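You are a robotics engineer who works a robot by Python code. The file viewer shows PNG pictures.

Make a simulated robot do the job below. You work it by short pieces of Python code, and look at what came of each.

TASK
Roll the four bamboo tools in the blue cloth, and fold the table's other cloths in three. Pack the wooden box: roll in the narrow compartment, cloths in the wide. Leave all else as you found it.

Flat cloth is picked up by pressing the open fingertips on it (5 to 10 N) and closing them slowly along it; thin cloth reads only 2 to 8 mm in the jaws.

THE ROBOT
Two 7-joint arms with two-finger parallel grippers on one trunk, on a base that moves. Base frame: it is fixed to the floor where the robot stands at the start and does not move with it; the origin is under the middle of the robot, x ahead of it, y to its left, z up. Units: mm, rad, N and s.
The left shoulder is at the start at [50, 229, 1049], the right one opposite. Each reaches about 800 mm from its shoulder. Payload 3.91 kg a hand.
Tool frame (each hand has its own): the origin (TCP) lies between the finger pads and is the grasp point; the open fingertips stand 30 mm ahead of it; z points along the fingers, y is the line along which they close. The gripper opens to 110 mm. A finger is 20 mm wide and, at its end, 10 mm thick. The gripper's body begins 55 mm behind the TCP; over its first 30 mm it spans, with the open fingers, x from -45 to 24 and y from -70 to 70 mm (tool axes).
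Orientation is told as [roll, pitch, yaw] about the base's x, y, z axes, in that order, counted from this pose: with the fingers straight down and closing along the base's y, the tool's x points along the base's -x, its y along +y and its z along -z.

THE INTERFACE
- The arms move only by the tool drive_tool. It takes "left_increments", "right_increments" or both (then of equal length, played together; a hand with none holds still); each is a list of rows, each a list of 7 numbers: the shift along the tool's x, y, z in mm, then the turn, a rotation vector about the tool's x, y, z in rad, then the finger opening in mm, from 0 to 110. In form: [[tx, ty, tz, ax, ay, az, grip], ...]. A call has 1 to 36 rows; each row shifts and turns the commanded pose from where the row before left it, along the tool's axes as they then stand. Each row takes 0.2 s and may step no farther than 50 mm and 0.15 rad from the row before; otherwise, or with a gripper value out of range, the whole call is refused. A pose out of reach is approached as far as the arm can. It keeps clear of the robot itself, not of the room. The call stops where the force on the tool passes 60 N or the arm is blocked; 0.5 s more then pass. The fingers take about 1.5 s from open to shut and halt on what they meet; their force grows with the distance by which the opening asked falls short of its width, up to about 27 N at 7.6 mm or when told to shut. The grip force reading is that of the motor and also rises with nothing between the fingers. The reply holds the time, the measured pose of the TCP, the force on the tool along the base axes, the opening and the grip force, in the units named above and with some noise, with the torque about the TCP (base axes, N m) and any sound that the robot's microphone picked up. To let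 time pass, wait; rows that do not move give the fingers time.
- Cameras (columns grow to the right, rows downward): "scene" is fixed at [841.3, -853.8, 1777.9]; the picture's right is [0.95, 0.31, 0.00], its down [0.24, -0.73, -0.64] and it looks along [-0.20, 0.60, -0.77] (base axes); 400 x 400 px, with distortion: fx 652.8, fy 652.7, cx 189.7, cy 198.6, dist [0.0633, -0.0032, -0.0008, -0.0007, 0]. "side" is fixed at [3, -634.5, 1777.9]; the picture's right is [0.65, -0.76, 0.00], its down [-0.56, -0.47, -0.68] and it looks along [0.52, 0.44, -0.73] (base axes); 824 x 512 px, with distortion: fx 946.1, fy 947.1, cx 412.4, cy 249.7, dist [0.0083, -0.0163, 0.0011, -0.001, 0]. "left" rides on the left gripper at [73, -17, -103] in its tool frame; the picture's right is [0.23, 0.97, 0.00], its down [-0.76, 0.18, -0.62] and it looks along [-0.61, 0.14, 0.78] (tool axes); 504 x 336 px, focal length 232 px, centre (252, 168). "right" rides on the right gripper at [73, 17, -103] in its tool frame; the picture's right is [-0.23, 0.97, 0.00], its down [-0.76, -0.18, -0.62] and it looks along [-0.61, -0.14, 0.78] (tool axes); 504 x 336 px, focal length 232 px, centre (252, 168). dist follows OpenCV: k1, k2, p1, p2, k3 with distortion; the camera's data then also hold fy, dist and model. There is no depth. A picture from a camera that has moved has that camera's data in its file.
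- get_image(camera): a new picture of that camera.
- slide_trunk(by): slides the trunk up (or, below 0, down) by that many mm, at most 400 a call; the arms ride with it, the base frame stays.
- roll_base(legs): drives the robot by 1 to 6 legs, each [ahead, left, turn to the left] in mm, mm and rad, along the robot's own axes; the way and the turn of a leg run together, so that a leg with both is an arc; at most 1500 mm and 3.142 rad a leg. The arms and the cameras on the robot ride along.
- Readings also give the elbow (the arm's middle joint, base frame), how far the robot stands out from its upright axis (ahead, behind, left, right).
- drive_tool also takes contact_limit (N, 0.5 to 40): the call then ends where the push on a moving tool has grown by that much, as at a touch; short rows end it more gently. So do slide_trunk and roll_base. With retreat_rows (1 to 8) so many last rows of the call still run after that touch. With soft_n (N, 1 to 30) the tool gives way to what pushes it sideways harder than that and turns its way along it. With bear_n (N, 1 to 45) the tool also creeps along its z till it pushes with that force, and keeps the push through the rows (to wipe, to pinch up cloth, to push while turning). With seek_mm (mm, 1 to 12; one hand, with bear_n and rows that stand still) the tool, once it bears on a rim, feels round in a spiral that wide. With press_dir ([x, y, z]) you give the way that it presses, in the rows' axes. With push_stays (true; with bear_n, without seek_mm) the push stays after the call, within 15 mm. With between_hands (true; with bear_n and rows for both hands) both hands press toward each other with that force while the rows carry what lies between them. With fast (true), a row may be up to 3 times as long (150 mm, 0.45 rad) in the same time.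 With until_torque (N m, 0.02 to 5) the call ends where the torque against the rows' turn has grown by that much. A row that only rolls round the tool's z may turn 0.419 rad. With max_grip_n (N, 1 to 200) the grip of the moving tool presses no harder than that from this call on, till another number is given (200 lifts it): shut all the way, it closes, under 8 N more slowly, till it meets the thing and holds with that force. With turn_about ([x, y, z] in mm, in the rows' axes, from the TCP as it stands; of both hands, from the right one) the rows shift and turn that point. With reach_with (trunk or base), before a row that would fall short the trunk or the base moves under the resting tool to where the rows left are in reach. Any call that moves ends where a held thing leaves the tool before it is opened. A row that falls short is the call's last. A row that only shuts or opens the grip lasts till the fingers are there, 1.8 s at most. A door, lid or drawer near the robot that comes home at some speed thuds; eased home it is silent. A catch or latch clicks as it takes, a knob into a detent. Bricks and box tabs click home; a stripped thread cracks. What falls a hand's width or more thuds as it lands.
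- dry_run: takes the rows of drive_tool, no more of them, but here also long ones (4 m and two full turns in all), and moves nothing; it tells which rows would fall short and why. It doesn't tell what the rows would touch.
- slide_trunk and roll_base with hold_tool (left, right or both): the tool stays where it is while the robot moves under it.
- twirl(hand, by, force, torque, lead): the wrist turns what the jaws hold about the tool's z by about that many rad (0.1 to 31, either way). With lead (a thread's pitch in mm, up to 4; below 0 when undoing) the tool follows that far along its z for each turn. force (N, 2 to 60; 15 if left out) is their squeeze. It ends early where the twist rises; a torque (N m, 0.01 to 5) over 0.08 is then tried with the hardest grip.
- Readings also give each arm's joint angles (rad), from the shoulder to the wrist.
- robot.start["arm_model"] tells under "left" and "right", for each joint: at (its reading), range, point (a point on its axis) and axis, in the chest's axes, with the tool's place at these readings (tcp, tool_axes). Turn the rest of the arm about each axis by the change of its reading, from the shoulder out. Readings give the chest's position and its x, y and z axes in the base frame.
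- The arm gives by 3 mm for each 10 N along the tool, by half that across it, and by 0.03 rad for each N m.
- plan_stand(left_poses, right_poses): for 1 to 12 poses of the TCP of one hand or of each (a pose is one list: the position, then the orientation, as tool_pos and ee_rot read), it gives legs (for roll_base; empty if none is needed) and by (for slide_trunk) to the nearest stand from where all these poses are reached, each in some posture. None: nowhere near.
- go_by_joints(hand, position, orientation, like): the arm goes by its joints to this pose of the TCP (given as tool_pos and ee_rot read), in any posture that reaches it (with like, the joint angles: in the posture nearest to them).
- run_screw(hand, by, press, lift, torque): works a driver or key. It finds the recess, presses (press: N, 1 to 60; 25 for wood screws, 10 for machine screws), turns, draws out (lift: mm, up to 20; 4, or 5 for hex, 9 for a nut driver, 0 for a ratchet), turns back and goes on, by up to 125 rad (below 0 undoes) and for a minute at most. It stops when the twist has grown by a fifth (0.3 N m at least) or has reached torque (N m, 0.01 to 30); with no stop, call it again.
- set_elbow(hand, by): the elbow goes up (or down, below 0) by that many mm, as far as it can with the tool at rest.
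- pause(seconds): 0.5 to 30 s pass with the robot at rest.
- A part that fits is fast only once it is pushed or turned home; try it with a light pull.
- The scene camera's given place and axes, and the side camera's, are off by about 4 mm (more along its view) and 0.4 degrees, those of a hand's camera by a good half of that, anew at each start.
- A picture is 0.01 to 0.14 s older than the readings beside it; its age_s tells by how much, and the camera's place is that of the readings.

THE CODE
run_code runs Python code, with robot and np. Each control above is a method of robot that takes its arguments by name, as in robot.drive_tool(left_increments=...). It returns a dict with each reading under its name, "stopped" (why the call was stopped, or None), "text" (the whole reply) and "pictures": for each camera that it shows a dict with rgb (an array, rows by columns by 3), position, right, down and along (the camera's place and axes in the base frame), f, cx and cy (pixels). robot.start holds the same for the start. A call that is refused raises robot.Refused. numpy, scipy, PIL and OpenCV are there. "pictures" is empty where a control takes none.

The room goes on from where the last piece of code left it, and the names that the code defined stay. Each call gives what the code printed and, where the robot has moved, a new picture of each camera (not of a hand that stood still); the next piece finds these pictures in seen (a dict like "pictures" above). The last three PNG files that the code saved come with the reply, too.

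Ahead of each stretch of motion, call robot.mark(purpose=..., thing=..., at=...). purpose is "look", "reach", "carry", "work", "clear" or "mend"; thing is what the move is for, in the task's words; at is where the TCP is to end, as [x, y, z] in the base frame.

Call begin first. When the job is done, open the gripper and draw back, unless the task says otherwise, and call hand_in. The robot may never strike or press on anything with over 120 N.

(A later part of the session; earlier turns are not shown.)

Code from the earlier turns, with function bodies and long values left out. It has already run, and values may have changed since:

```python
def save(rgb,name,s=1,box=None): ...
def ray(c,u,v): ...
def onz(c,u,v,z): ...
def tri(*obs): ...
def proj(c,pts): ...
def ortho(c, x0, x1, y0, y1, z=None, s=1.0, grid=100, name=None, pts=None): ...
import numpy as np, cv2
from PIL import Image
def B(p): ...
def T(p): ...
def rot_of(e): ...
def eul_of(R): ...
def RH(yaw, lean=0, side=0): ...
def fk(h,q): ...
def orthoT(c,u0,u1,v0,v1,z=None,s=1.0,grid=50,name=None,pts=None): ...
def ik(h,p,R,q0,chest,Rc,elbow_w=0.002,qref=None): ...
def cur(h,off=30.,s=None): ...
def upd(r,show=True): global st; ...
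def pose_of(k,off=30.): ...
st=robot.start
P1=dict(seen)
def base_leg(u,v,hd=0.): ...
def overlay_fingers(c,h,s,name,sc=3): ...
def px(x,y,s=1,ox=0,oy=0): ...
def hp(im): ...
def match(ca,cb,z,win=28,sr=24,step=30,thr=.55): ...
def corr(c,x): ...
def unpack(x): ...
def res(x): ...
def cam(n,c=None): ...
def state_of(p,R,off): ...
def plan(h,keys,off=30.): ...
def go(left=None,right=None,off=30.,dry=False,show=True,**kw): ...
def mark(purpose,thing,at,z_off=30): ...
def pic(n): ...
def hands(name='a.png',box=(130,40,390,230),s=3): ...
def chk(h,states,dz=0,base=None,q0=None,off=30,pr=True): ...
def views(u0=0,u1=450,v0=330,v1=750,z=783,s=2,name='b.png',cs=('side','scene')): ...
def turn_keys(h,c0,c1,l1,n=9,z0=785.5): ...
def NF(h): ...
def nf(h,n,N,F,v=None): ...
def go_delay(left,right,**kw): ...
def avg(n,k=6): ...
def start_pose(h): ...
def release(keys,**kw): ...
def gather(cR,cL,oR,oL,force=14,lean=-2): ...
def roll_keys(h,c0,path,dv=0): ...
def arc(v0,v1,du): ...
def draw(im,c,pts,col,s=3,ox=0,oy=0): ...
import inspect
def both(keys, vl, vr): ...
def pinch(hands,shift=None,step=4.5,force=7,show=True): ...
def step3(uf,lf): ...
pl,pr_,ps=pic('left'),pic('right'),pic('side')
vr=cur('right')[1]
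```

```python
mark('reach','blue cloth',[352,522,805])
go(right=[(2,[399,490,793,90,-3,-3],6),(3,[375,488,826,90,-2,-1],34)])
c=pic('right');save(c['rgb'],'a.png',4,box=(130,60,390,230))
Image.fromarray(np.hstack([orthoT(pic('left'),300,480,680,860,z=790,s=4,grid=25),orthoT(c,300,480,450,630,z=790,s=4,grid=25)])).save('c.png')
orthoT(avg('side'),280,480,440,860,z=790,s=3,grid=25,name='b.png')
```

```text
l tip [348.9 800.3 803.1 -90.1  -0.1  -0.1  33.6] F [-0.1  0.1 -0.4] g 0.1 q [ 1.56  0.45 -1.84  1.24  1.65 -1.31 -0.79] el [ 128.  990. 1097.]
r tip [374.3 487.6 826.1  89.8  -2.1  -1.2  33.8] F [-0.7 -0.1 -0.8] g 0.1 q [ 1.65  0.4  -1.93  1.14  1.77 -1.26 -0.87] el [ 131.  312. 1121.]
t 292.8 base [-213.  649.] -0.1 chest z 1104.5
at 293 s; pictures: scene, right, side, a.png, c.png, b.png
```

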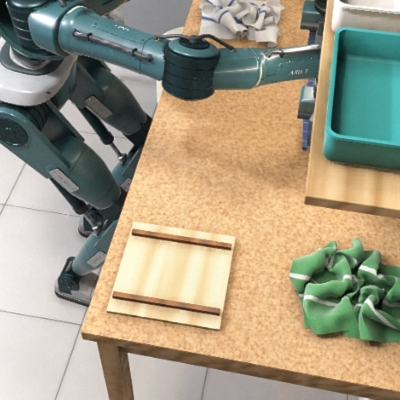

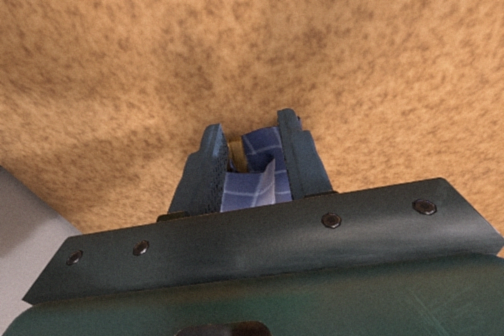

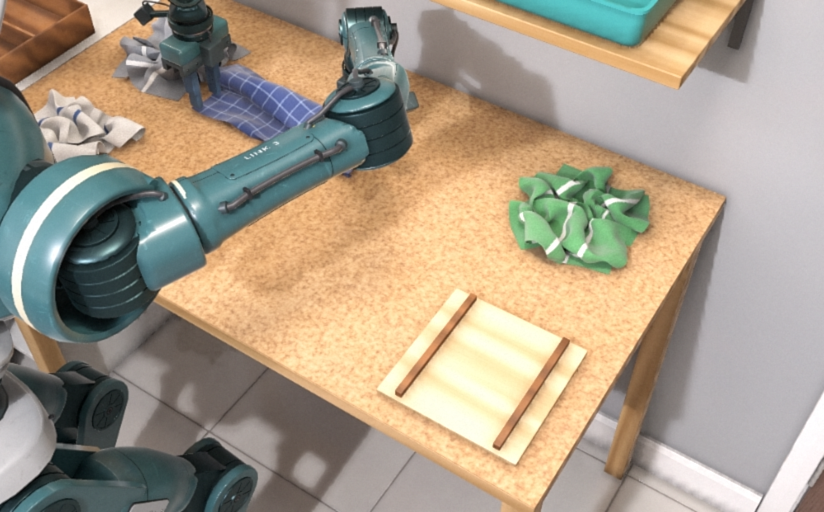

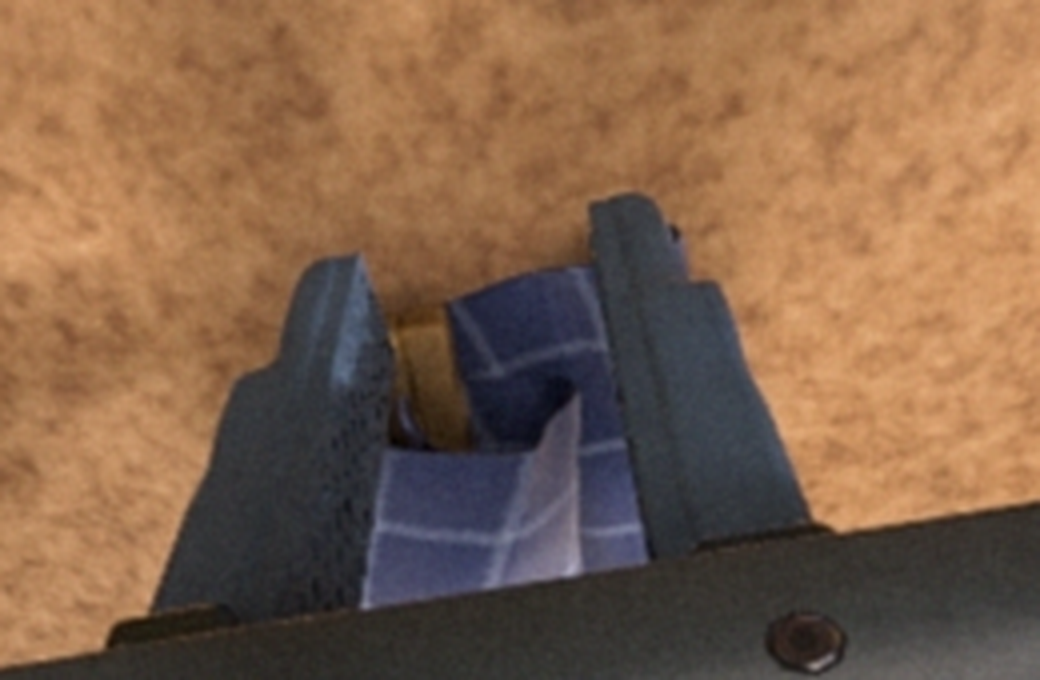

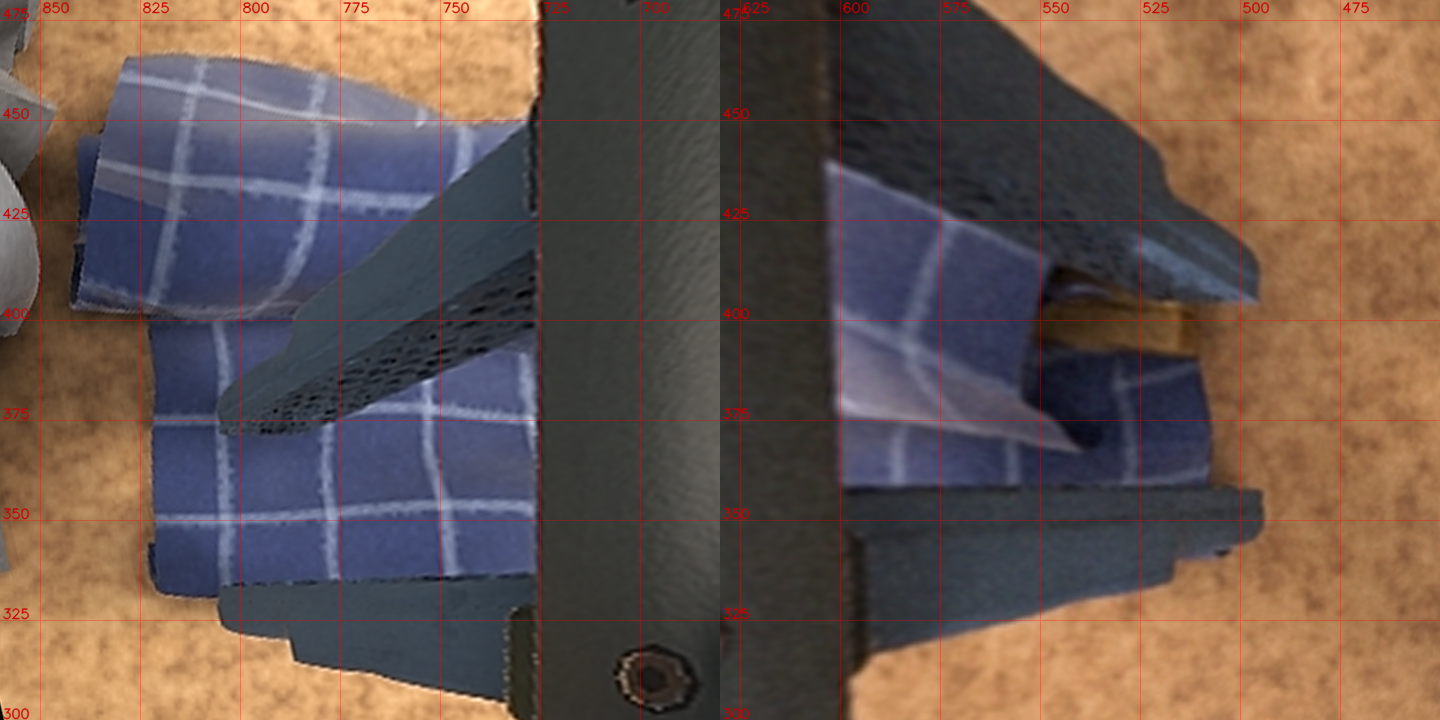

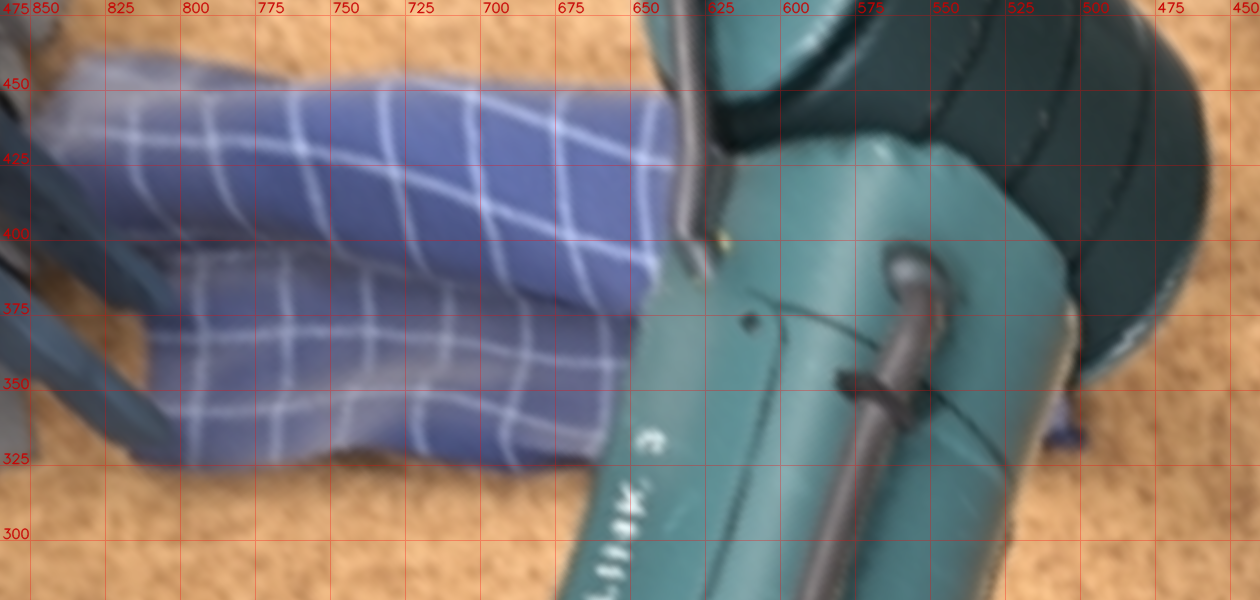

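```python
go(left=[(5,[342,804,791,-90,0,0],30)],right=[(3,[350,518,812,90,0,0],27),(2,[346.5,523,791,90,0,0],27)],show=False)
hands('a.png')
```

```text
at 294 s; pictures: scene, right, left, side, a.png
```

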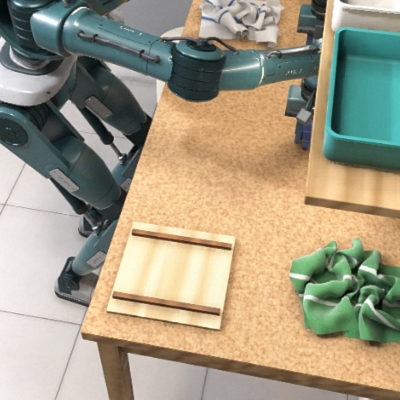

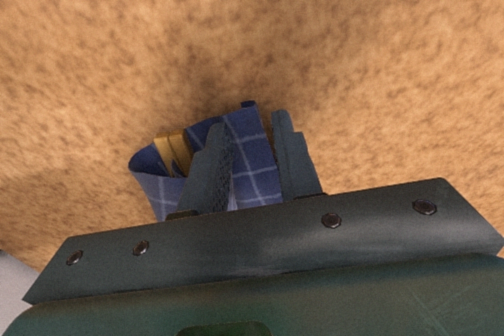

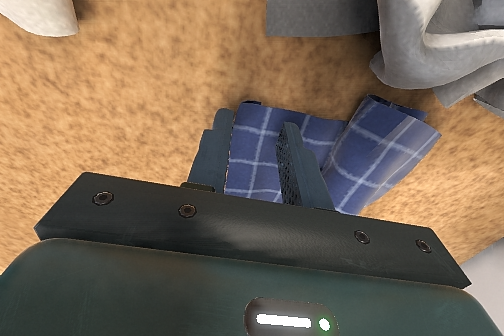

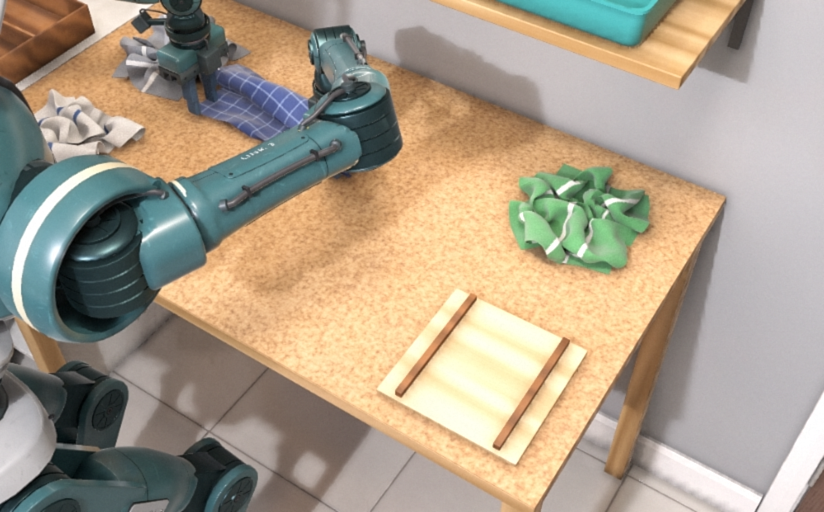

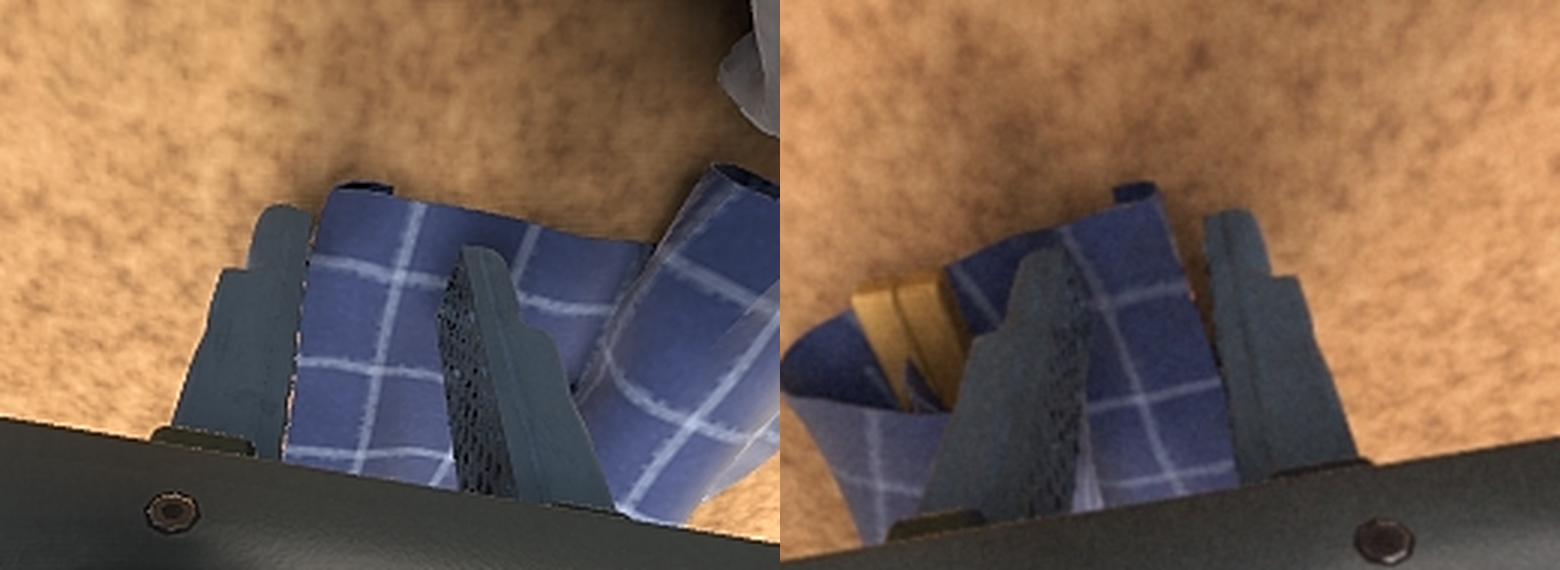

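```python
go(left=[(1,[341.5,804,786,-90,0,0],30),(2,None,30)],right=[(1,[346.5,524,786,90,0,0],27),(2,None,27)],bear_n=7,show=False,max_grip_n=200)
pinch(['left','right'],shift={'left':(11,0),'right':(9,0)})
hands('a.png')
```

```text
l tip [350.7 803.7 783.3 -89.8   0.   -0.1   6.7] F [-2.9  0.6  6.4] g 25.8 q [ 1.52  0.44 -1.83  1.19  1.63 -1.29 -0.81] el [ 128.  987. 1084.]
r tip [354.7 523.5 785.8  90.    0.1   0.1   2.7] F [-2.5 -2.6  8.1] g 27.0 q [ 1.57  0.32 -1.93  1.12  1.73 -1.25 -0.79] el [ 140.  337. 1097.]
t 297.2 base [-213.  649.] -0.1 chest z 1104.3
at 297 s; pictures: scene, right, left, side, a.png
```

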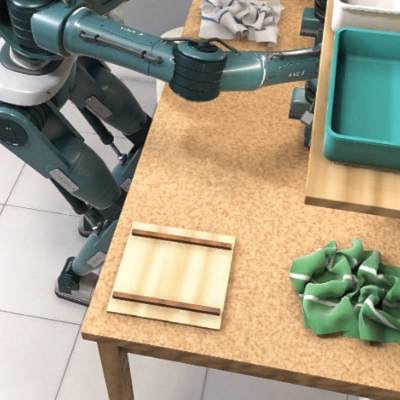

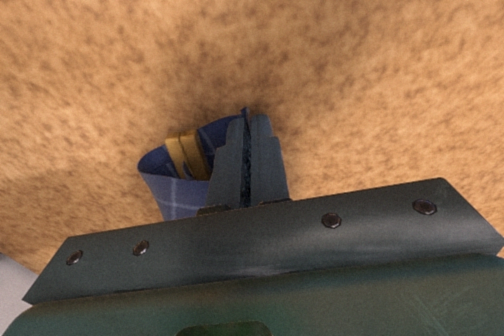

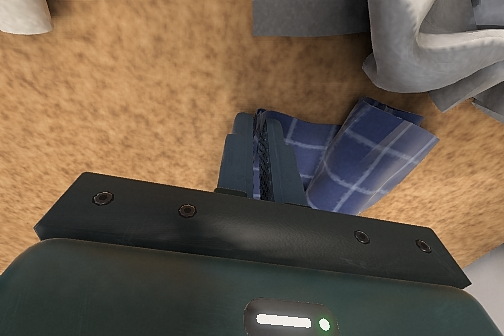

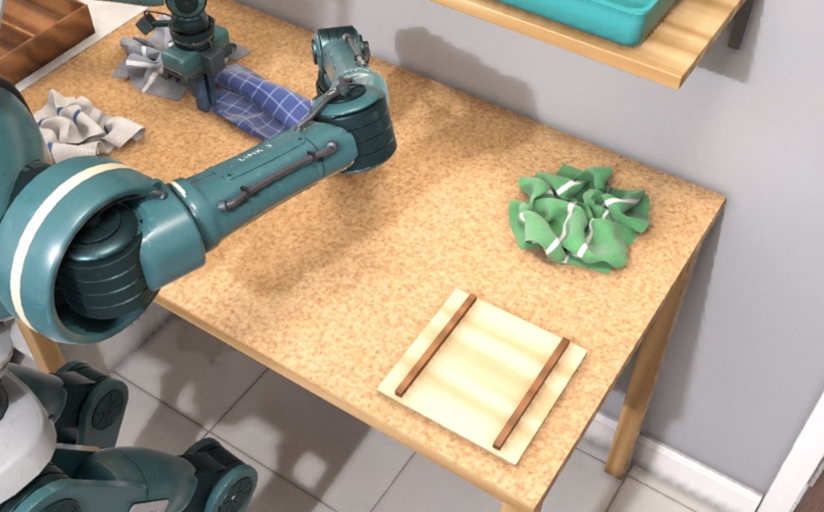

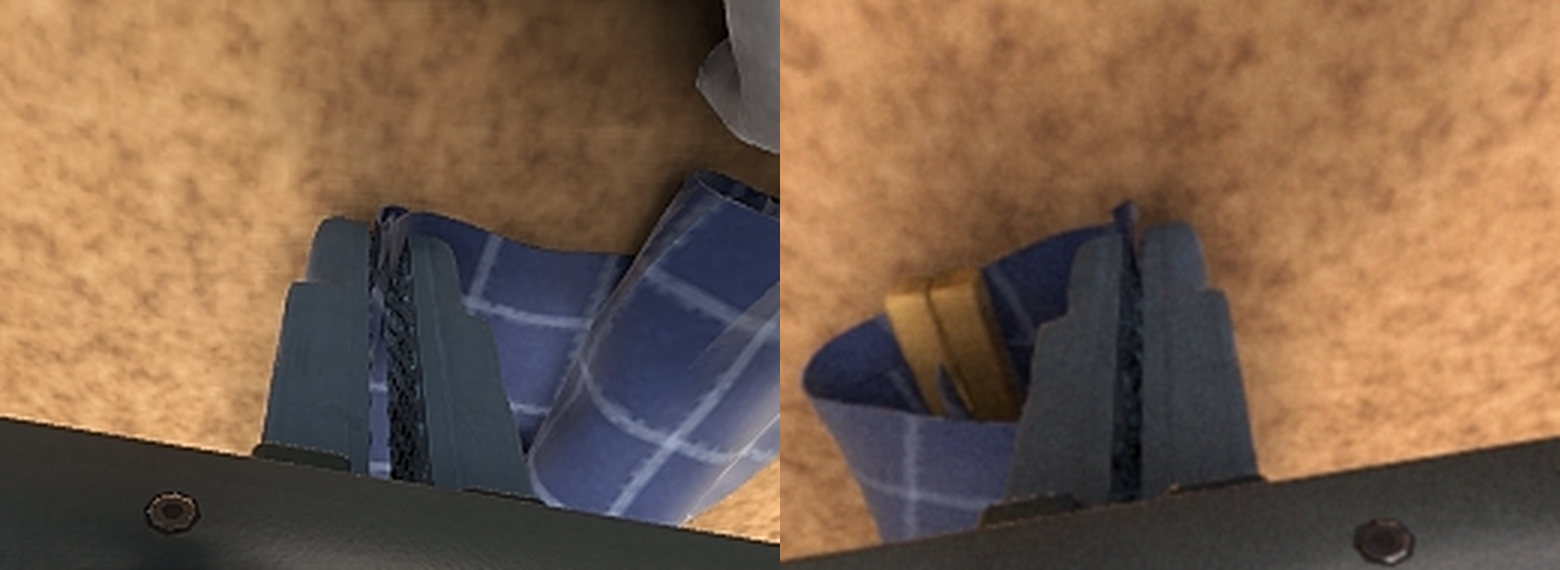

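```python
mark('work','blue cloth',[413,524,822])
L=[(3,[368,804,816,-90,-3,0],0),(3,[410,805,832,-90,-8,0],0),(3,[443,806,820,-90,-12,0],0)]
R=[(3,[364,524,813,90,-3,0],0),(3,[390,524,829,90,-8,0],0),(3,[414,524,822,90,-12,0],0)]
go(left=L,right=R)
hands('a.png')
orthoT(avg('side'),280,500,440,860,z=800,s=3,grid=25,name='b.png')
```

```text
l tip [444.  806.5 818.  -90.1 -11.8   0.4   2.5] F [-0.2 -0.4 -0.2] g 13.9 q [ 1.54  0.31 -1.79  0.89  1.58 -1.2  -0.97] el [ 141.  951. 1090.]
r tip [414.2 524.1 821.   90.  -11.9  -0.    2.1] F [-0.7 -0.2 -0.4] g 27.0 q [ 1.62  0.3  -1.92  1.07  1.63 -1.15 -0.78] el [ 141.  343. 1113.]
t 299.4 base [-213.  649.] -0.1 chest z 1104.7
at 300 s; pictures: scene, right, left, side, a.png, b.png
```

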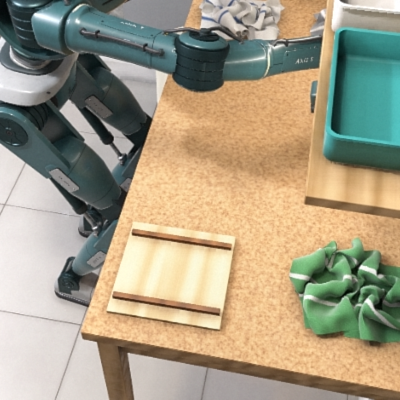

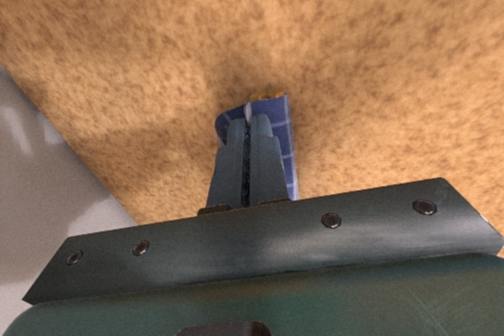

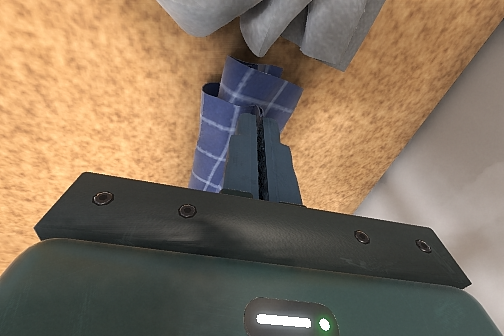

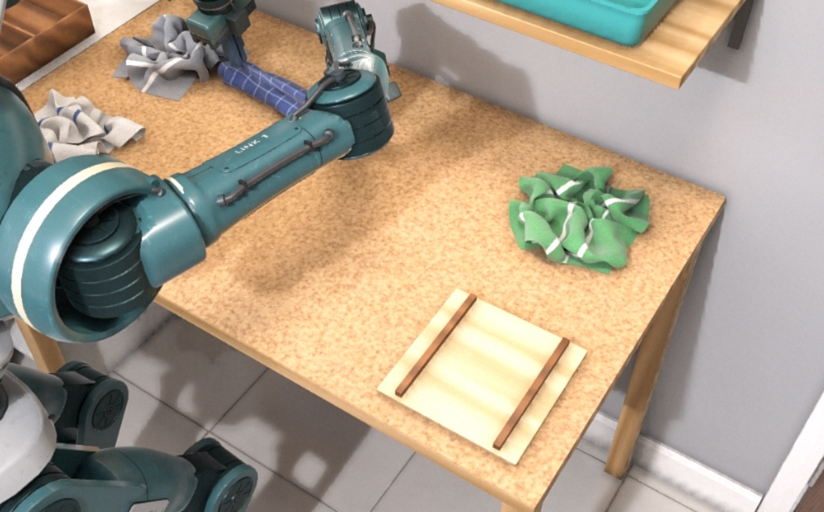

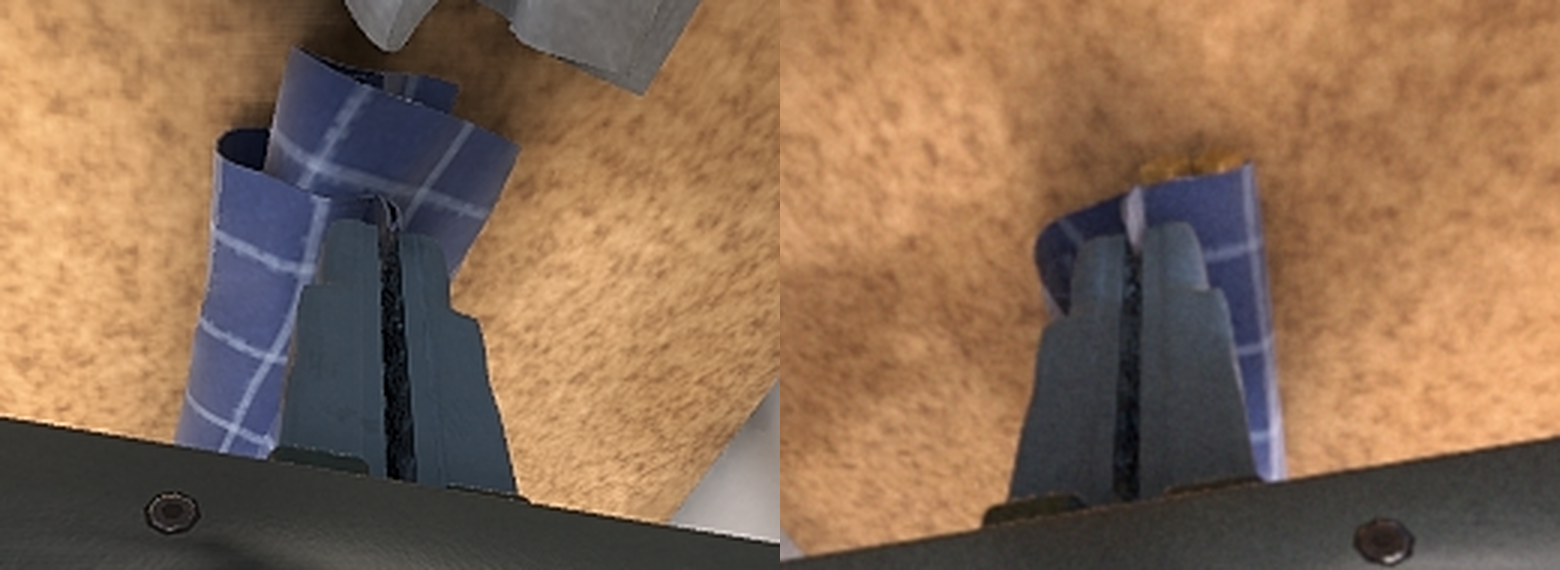

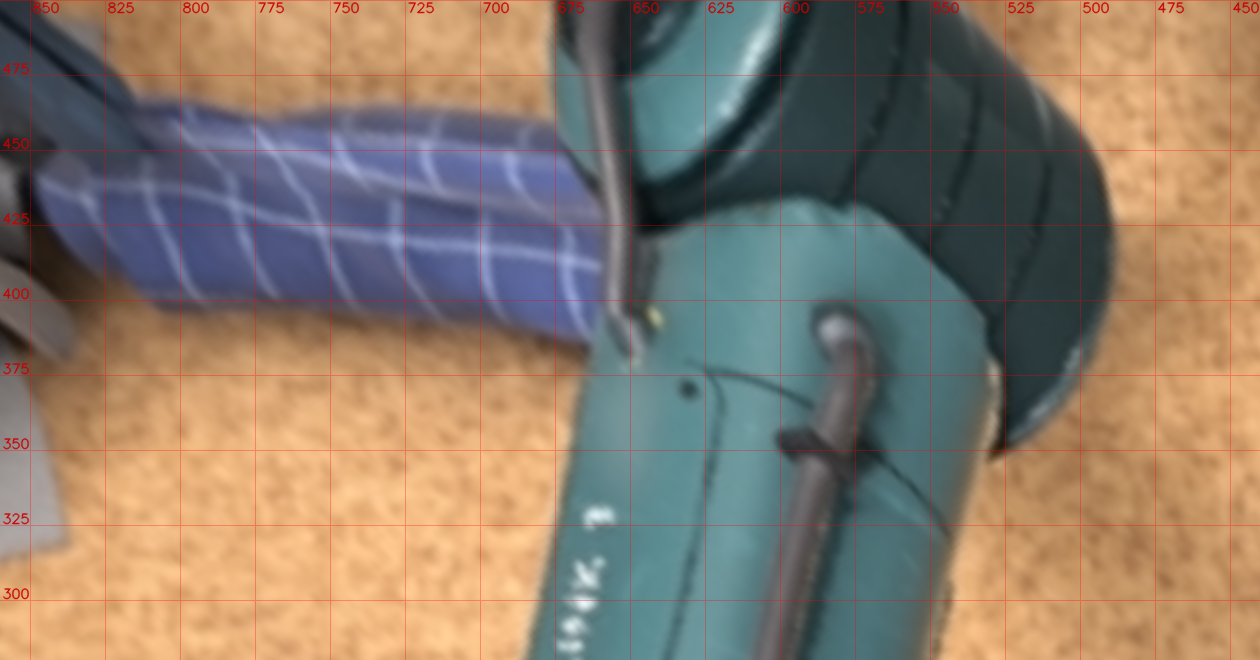

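```python
go(left=[(3,[457,806,811,-90,-13,0],0)],right=[(3,[428,523,812,90,-13,0],0)],show=False)
mark('clear','roll of blue cloth',[425,523,860])
r=release(dict(left=[(3,[467,806,812,-90,-14,0],24),(3,[452,812,862,-90,-12,0],34)],right=[(3,[438,523,813,90,-14,0],24),(3,[425,523,862,90,-12,0],34)]))
hands('a.png',box=(60,0,444,240),s=2)
orthoT(avg('side'),280,500,440,860,z=800,s=3,grid=25,name='b.png')
```

```text
l tip [451.9 811.4 861.8 -89.8 -11.9  -0.3  34. ] F [-0.2  0.2 -0.7] g 0.0 q [ 1.6   0.31 -1.74  0.87  1.58 -1.29 -1.  ] el [ 141.  949. 1108.]
r tip [424.9 522.7 861.7  90.  -12.2   0.1  34.2] F [-0.6 -0.3 -0.5] g 0.1 q [ 1.68  0.28 -1.9   1.03  1.67 -1.22 -0.83] el [ 141.  347. 1131.]
t 302.1 base [-213.  649.] -0.1 chest z 1103.8
at 302 s; pictures: scene, right, left, side, a.png, b.png
```

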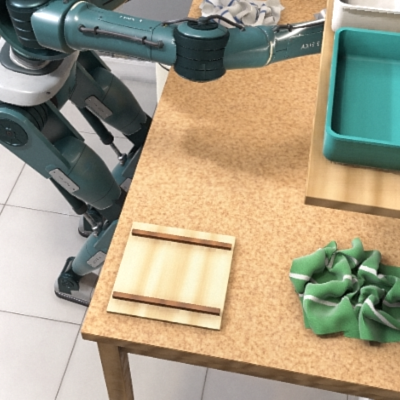

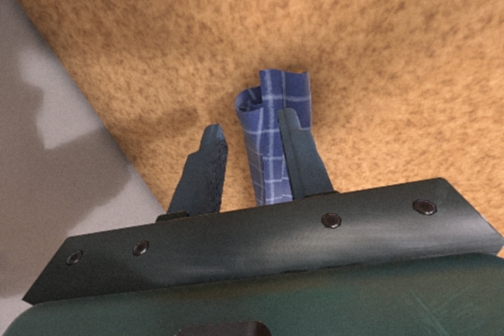

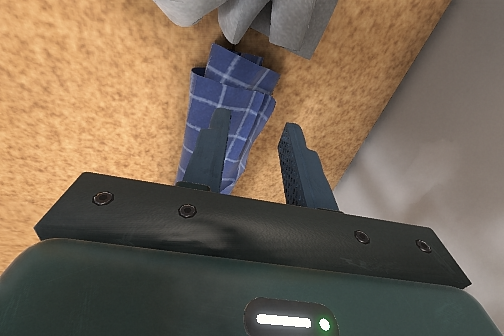

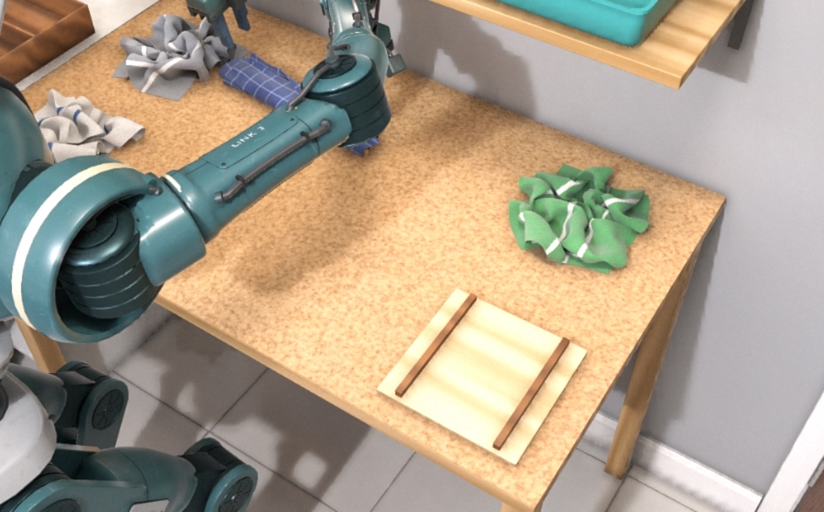

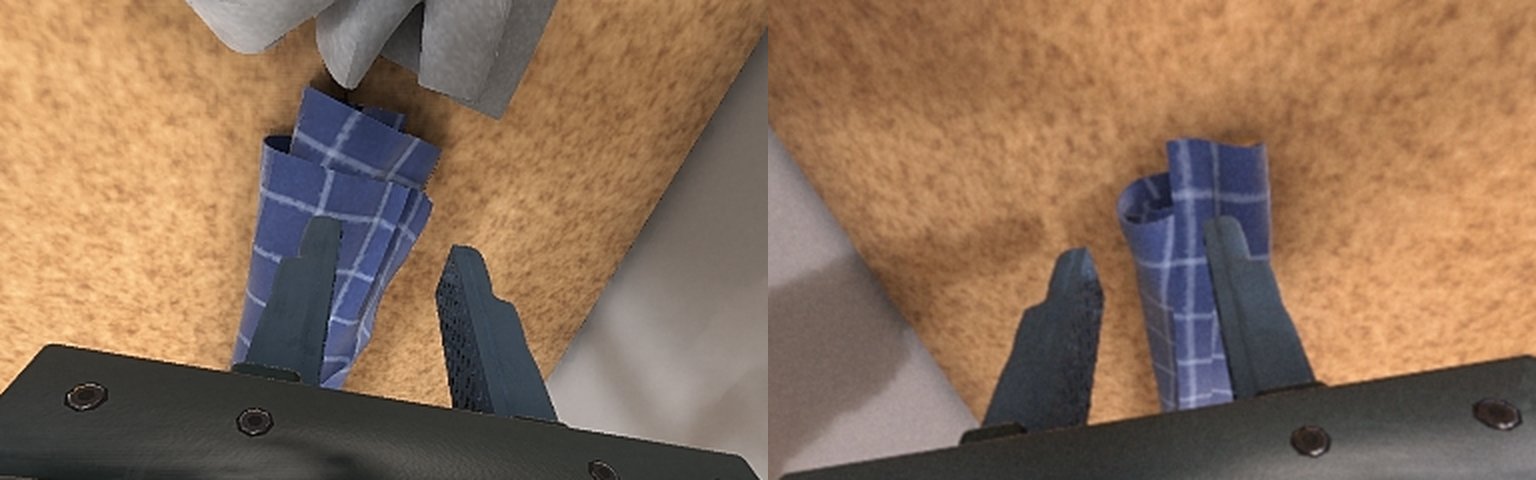

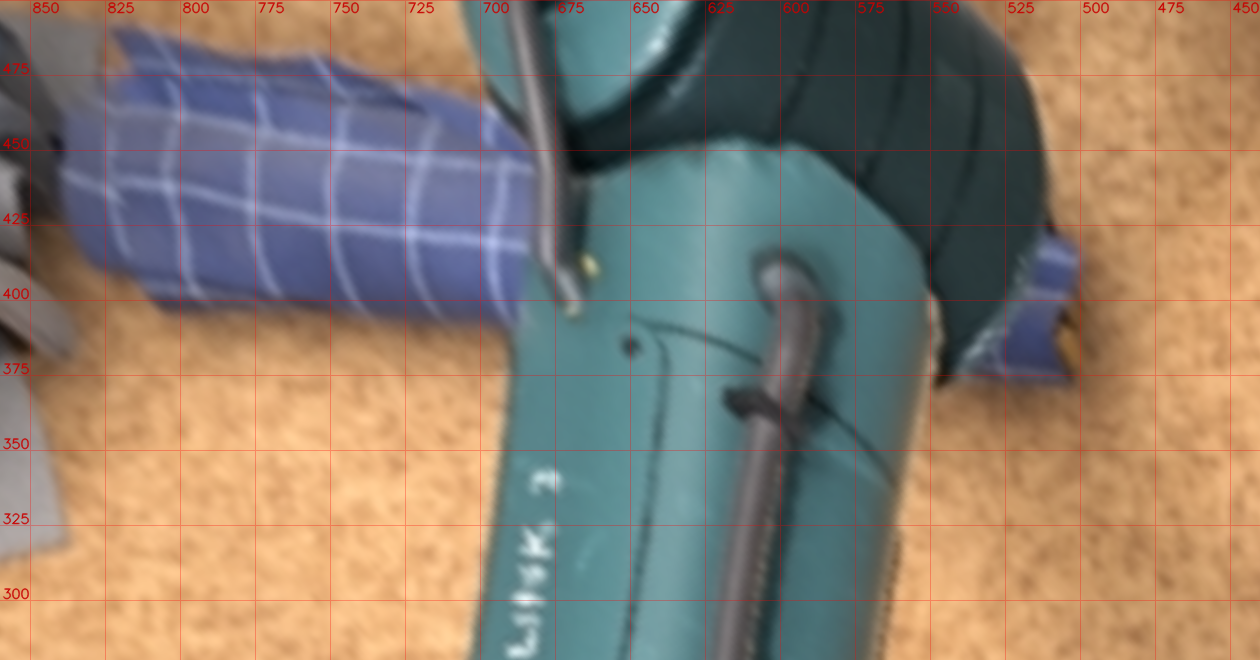

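```python
S=avg('side',10);C=avg('scene',10)
save(S['rgb'],'a.png',6,box=(0,0,270,210))
save(C['rgb'],'b.png',12,box=(190,0,290,55))
save(S['rgb'],'c.png',7,box=(495,150,665,285))
print({k:type(v) for k,v in P1.items()})
```

```text
{'scene': <class 'dict'>, 'right': <class 'dict'>, 'left': <class 'dict'>, 'side': <class 'dict'>}
at 302 s; pictures: a.png, b.png, c.png
```

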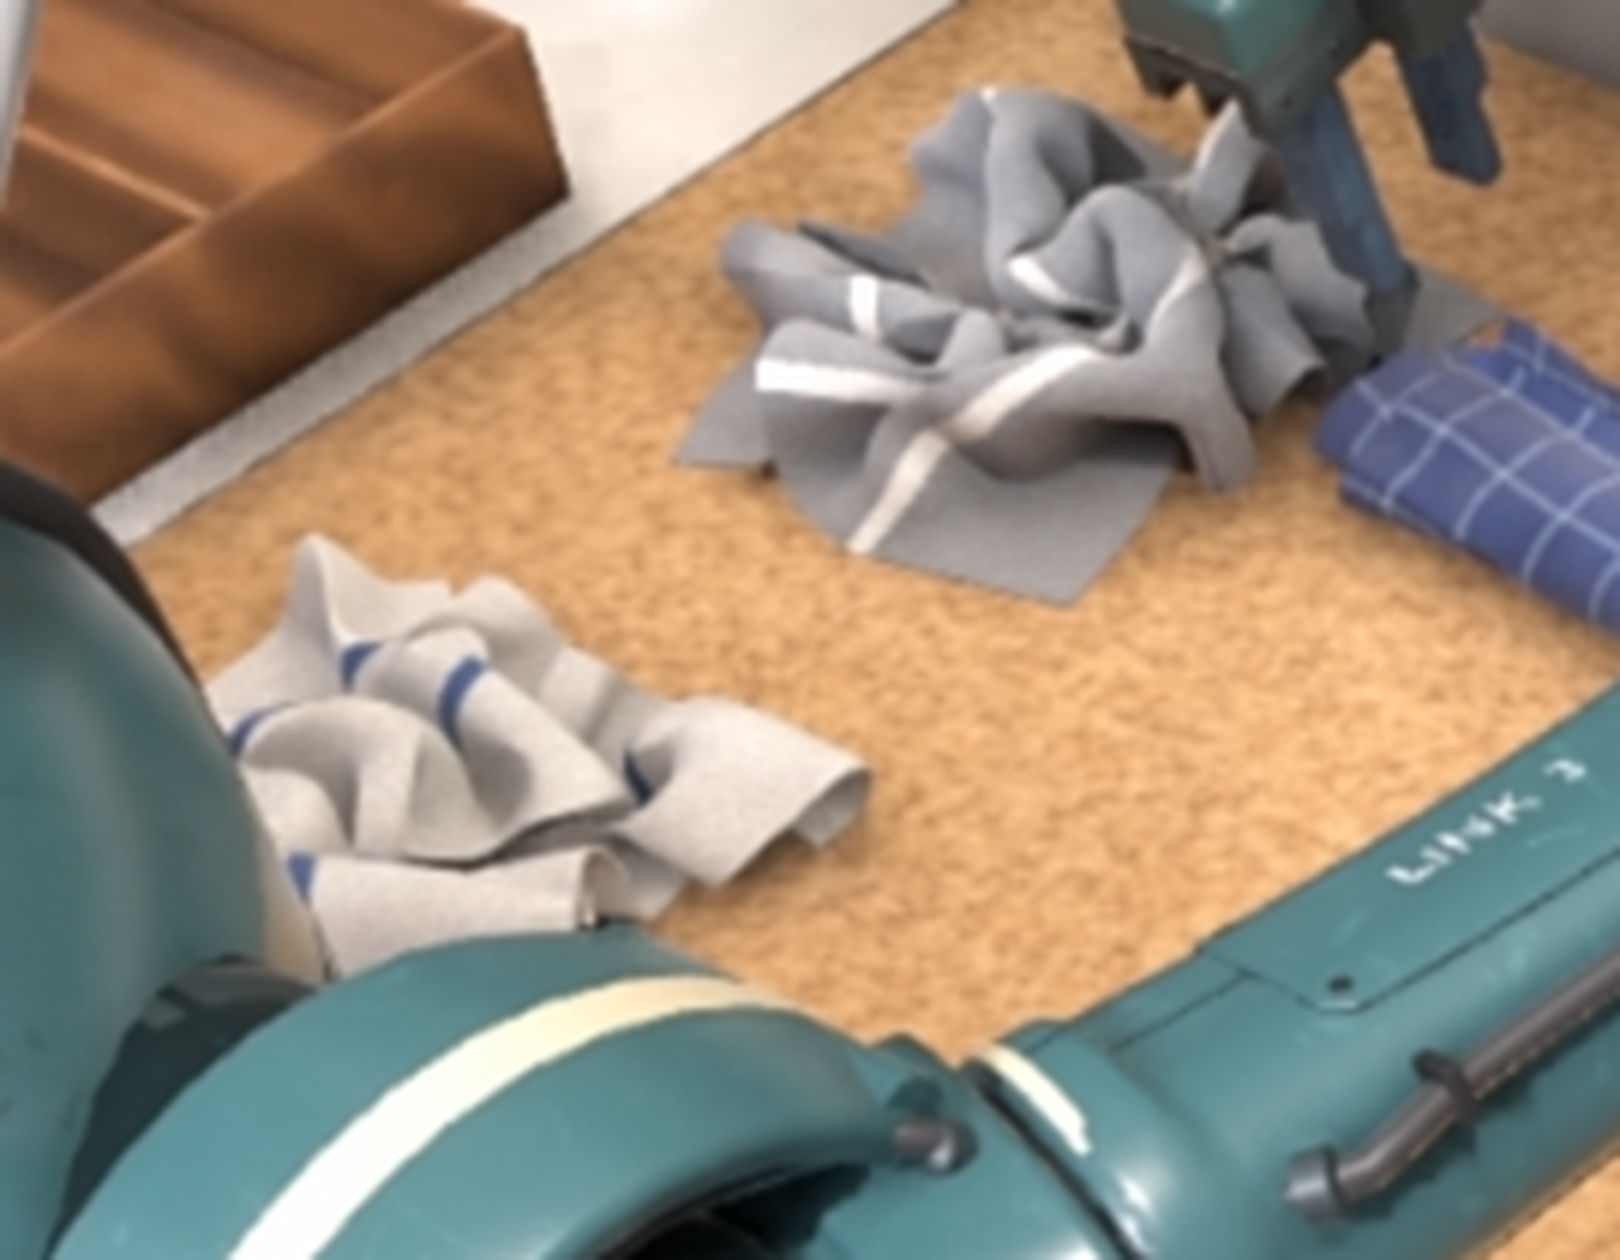

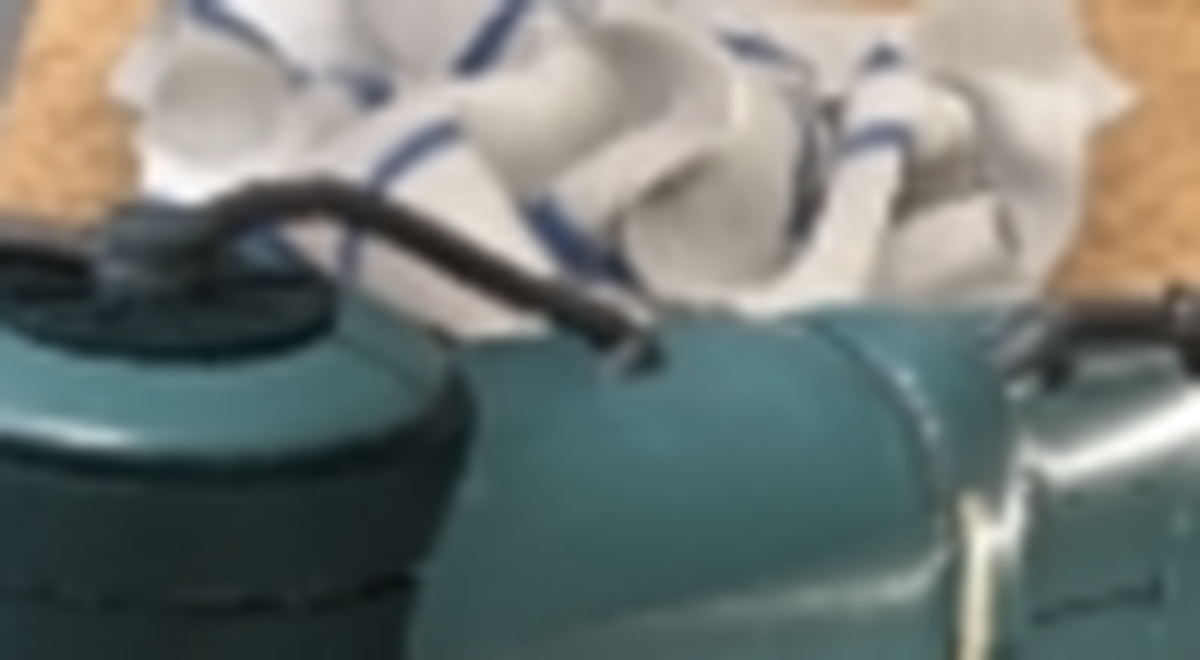

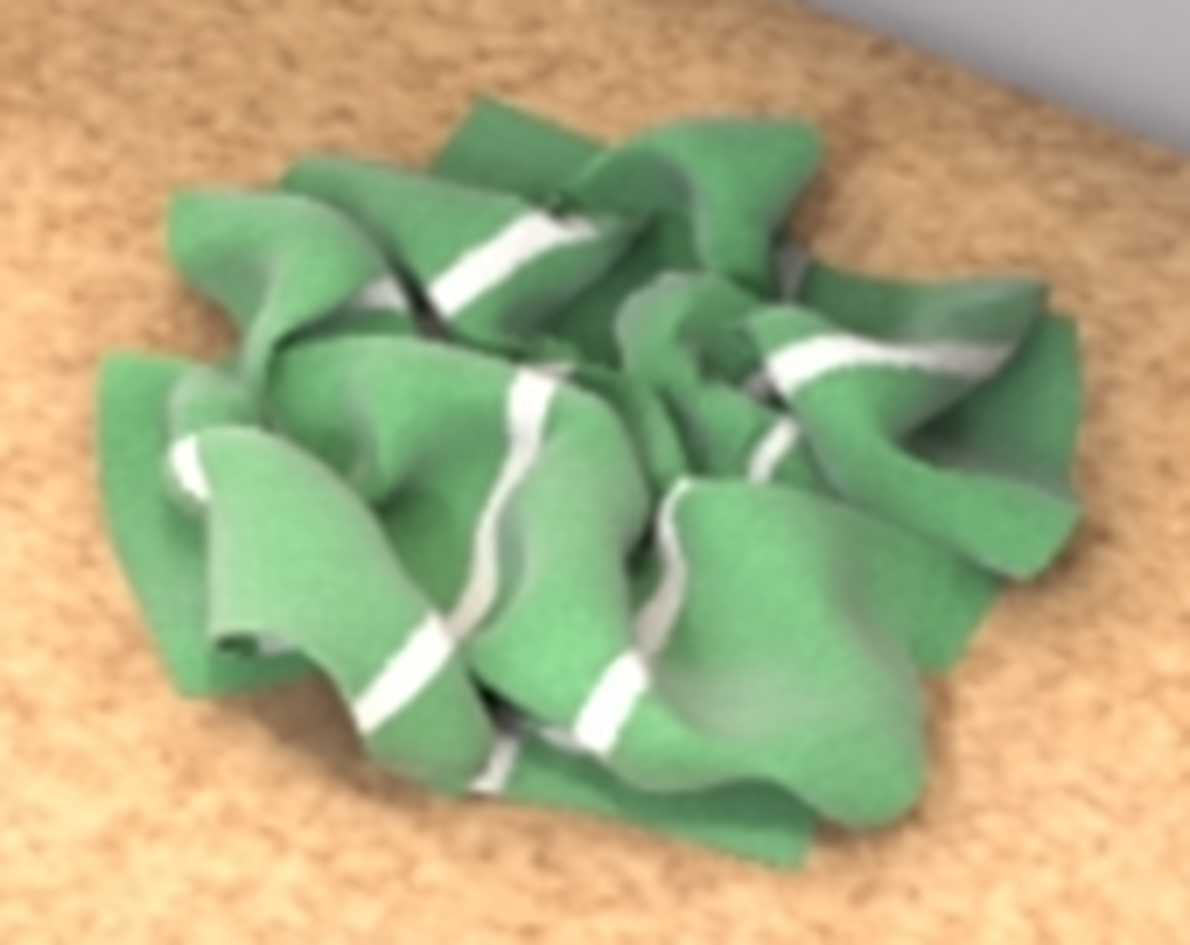

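```python
K=dict(left=[(4,[330,800,880,-75,-8,0],34),(8,[110,752,965,-5,-8,-8],34)],right=[(4,[310,530,875,90,-8,0],34),(8,[105,560,905,90,0,0],34)])
r=go(**K,dry=True)
for h in K: chk(h,[k[1] for k in K[h]])
```

```text
18 rows, max step 26.7 0.141
every row is in reach
l [330, 800, 880, -75, -8, 0] [ 1.69  0.59 -1.77  1.54  1.56 -1.37 -0.35] err 0.0 0.0 el [ 108. 1029. 1133.]
l [110, 752, 965, -5, -8, -8] [ 2.12  0.54 -1.8   2.27  1.85 -1.48  1.57] err 0.0 0.0 el [  78. 1015. 1244.]
r [310, 530, 875, 90, -8, 0] [ 1.8   0.49 -1.93  1.6   1.65 -1.26 -0.49] err 0.0 0.0 el [ 116.  287. 1162.]
r [105, 560, 905, 90, 0, 0] [ 1.95  0.55 -1.87  2.24  1.78 -1.3   0.04] err 0.0 0.0 el [  96.  269. 1201.]
at 302 s; pictures: scene, side
```

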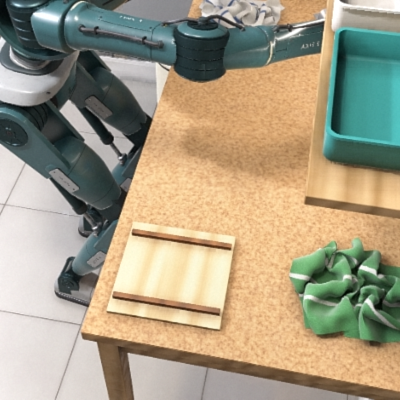

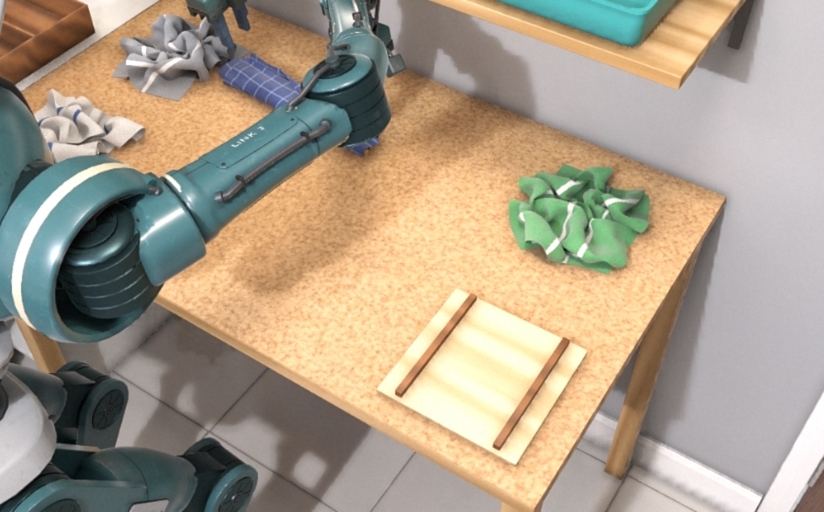

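```python
C=avg('scene',6)
save(C['rgb'],'a.png',5,box=(0,0,220,400))
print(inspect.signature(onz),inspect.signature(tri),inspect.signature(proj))
def ov(c,pts,name,s,box):
    im=np.array(Image.fromarray(c['rgb']).crop(box).resize(((box[2]-box[0])*s,(box[3]-box[1])*s),Image.LANCZOS))
    for lab,p in pts:
        x,y=proj(c,B(np.array([p],float)))[0];q=(int((x+.5-box[0])*s),int((y+.5-box[1])*s));cv2.circle(im,q,4,(255,0,0),-1);cv2.putText(im,lab,(q[0]+5,q[1]),0,.5,(255,0,0),1,cv2.LINE_AA)
    Image.fromarray(im).save(name)
pts=[(f'{a},{b}',[-213+a,649+b,30]) for a in (0,100,200) for b in (-300,-200,-100,100,200)]
ov(C,pts,'a.png',5,(0,150,220,400))
print(st['stands out'])
```

```text
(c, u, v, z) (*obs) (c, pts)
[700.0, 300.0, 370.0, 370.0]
at 302 s; pictures: a.png
```

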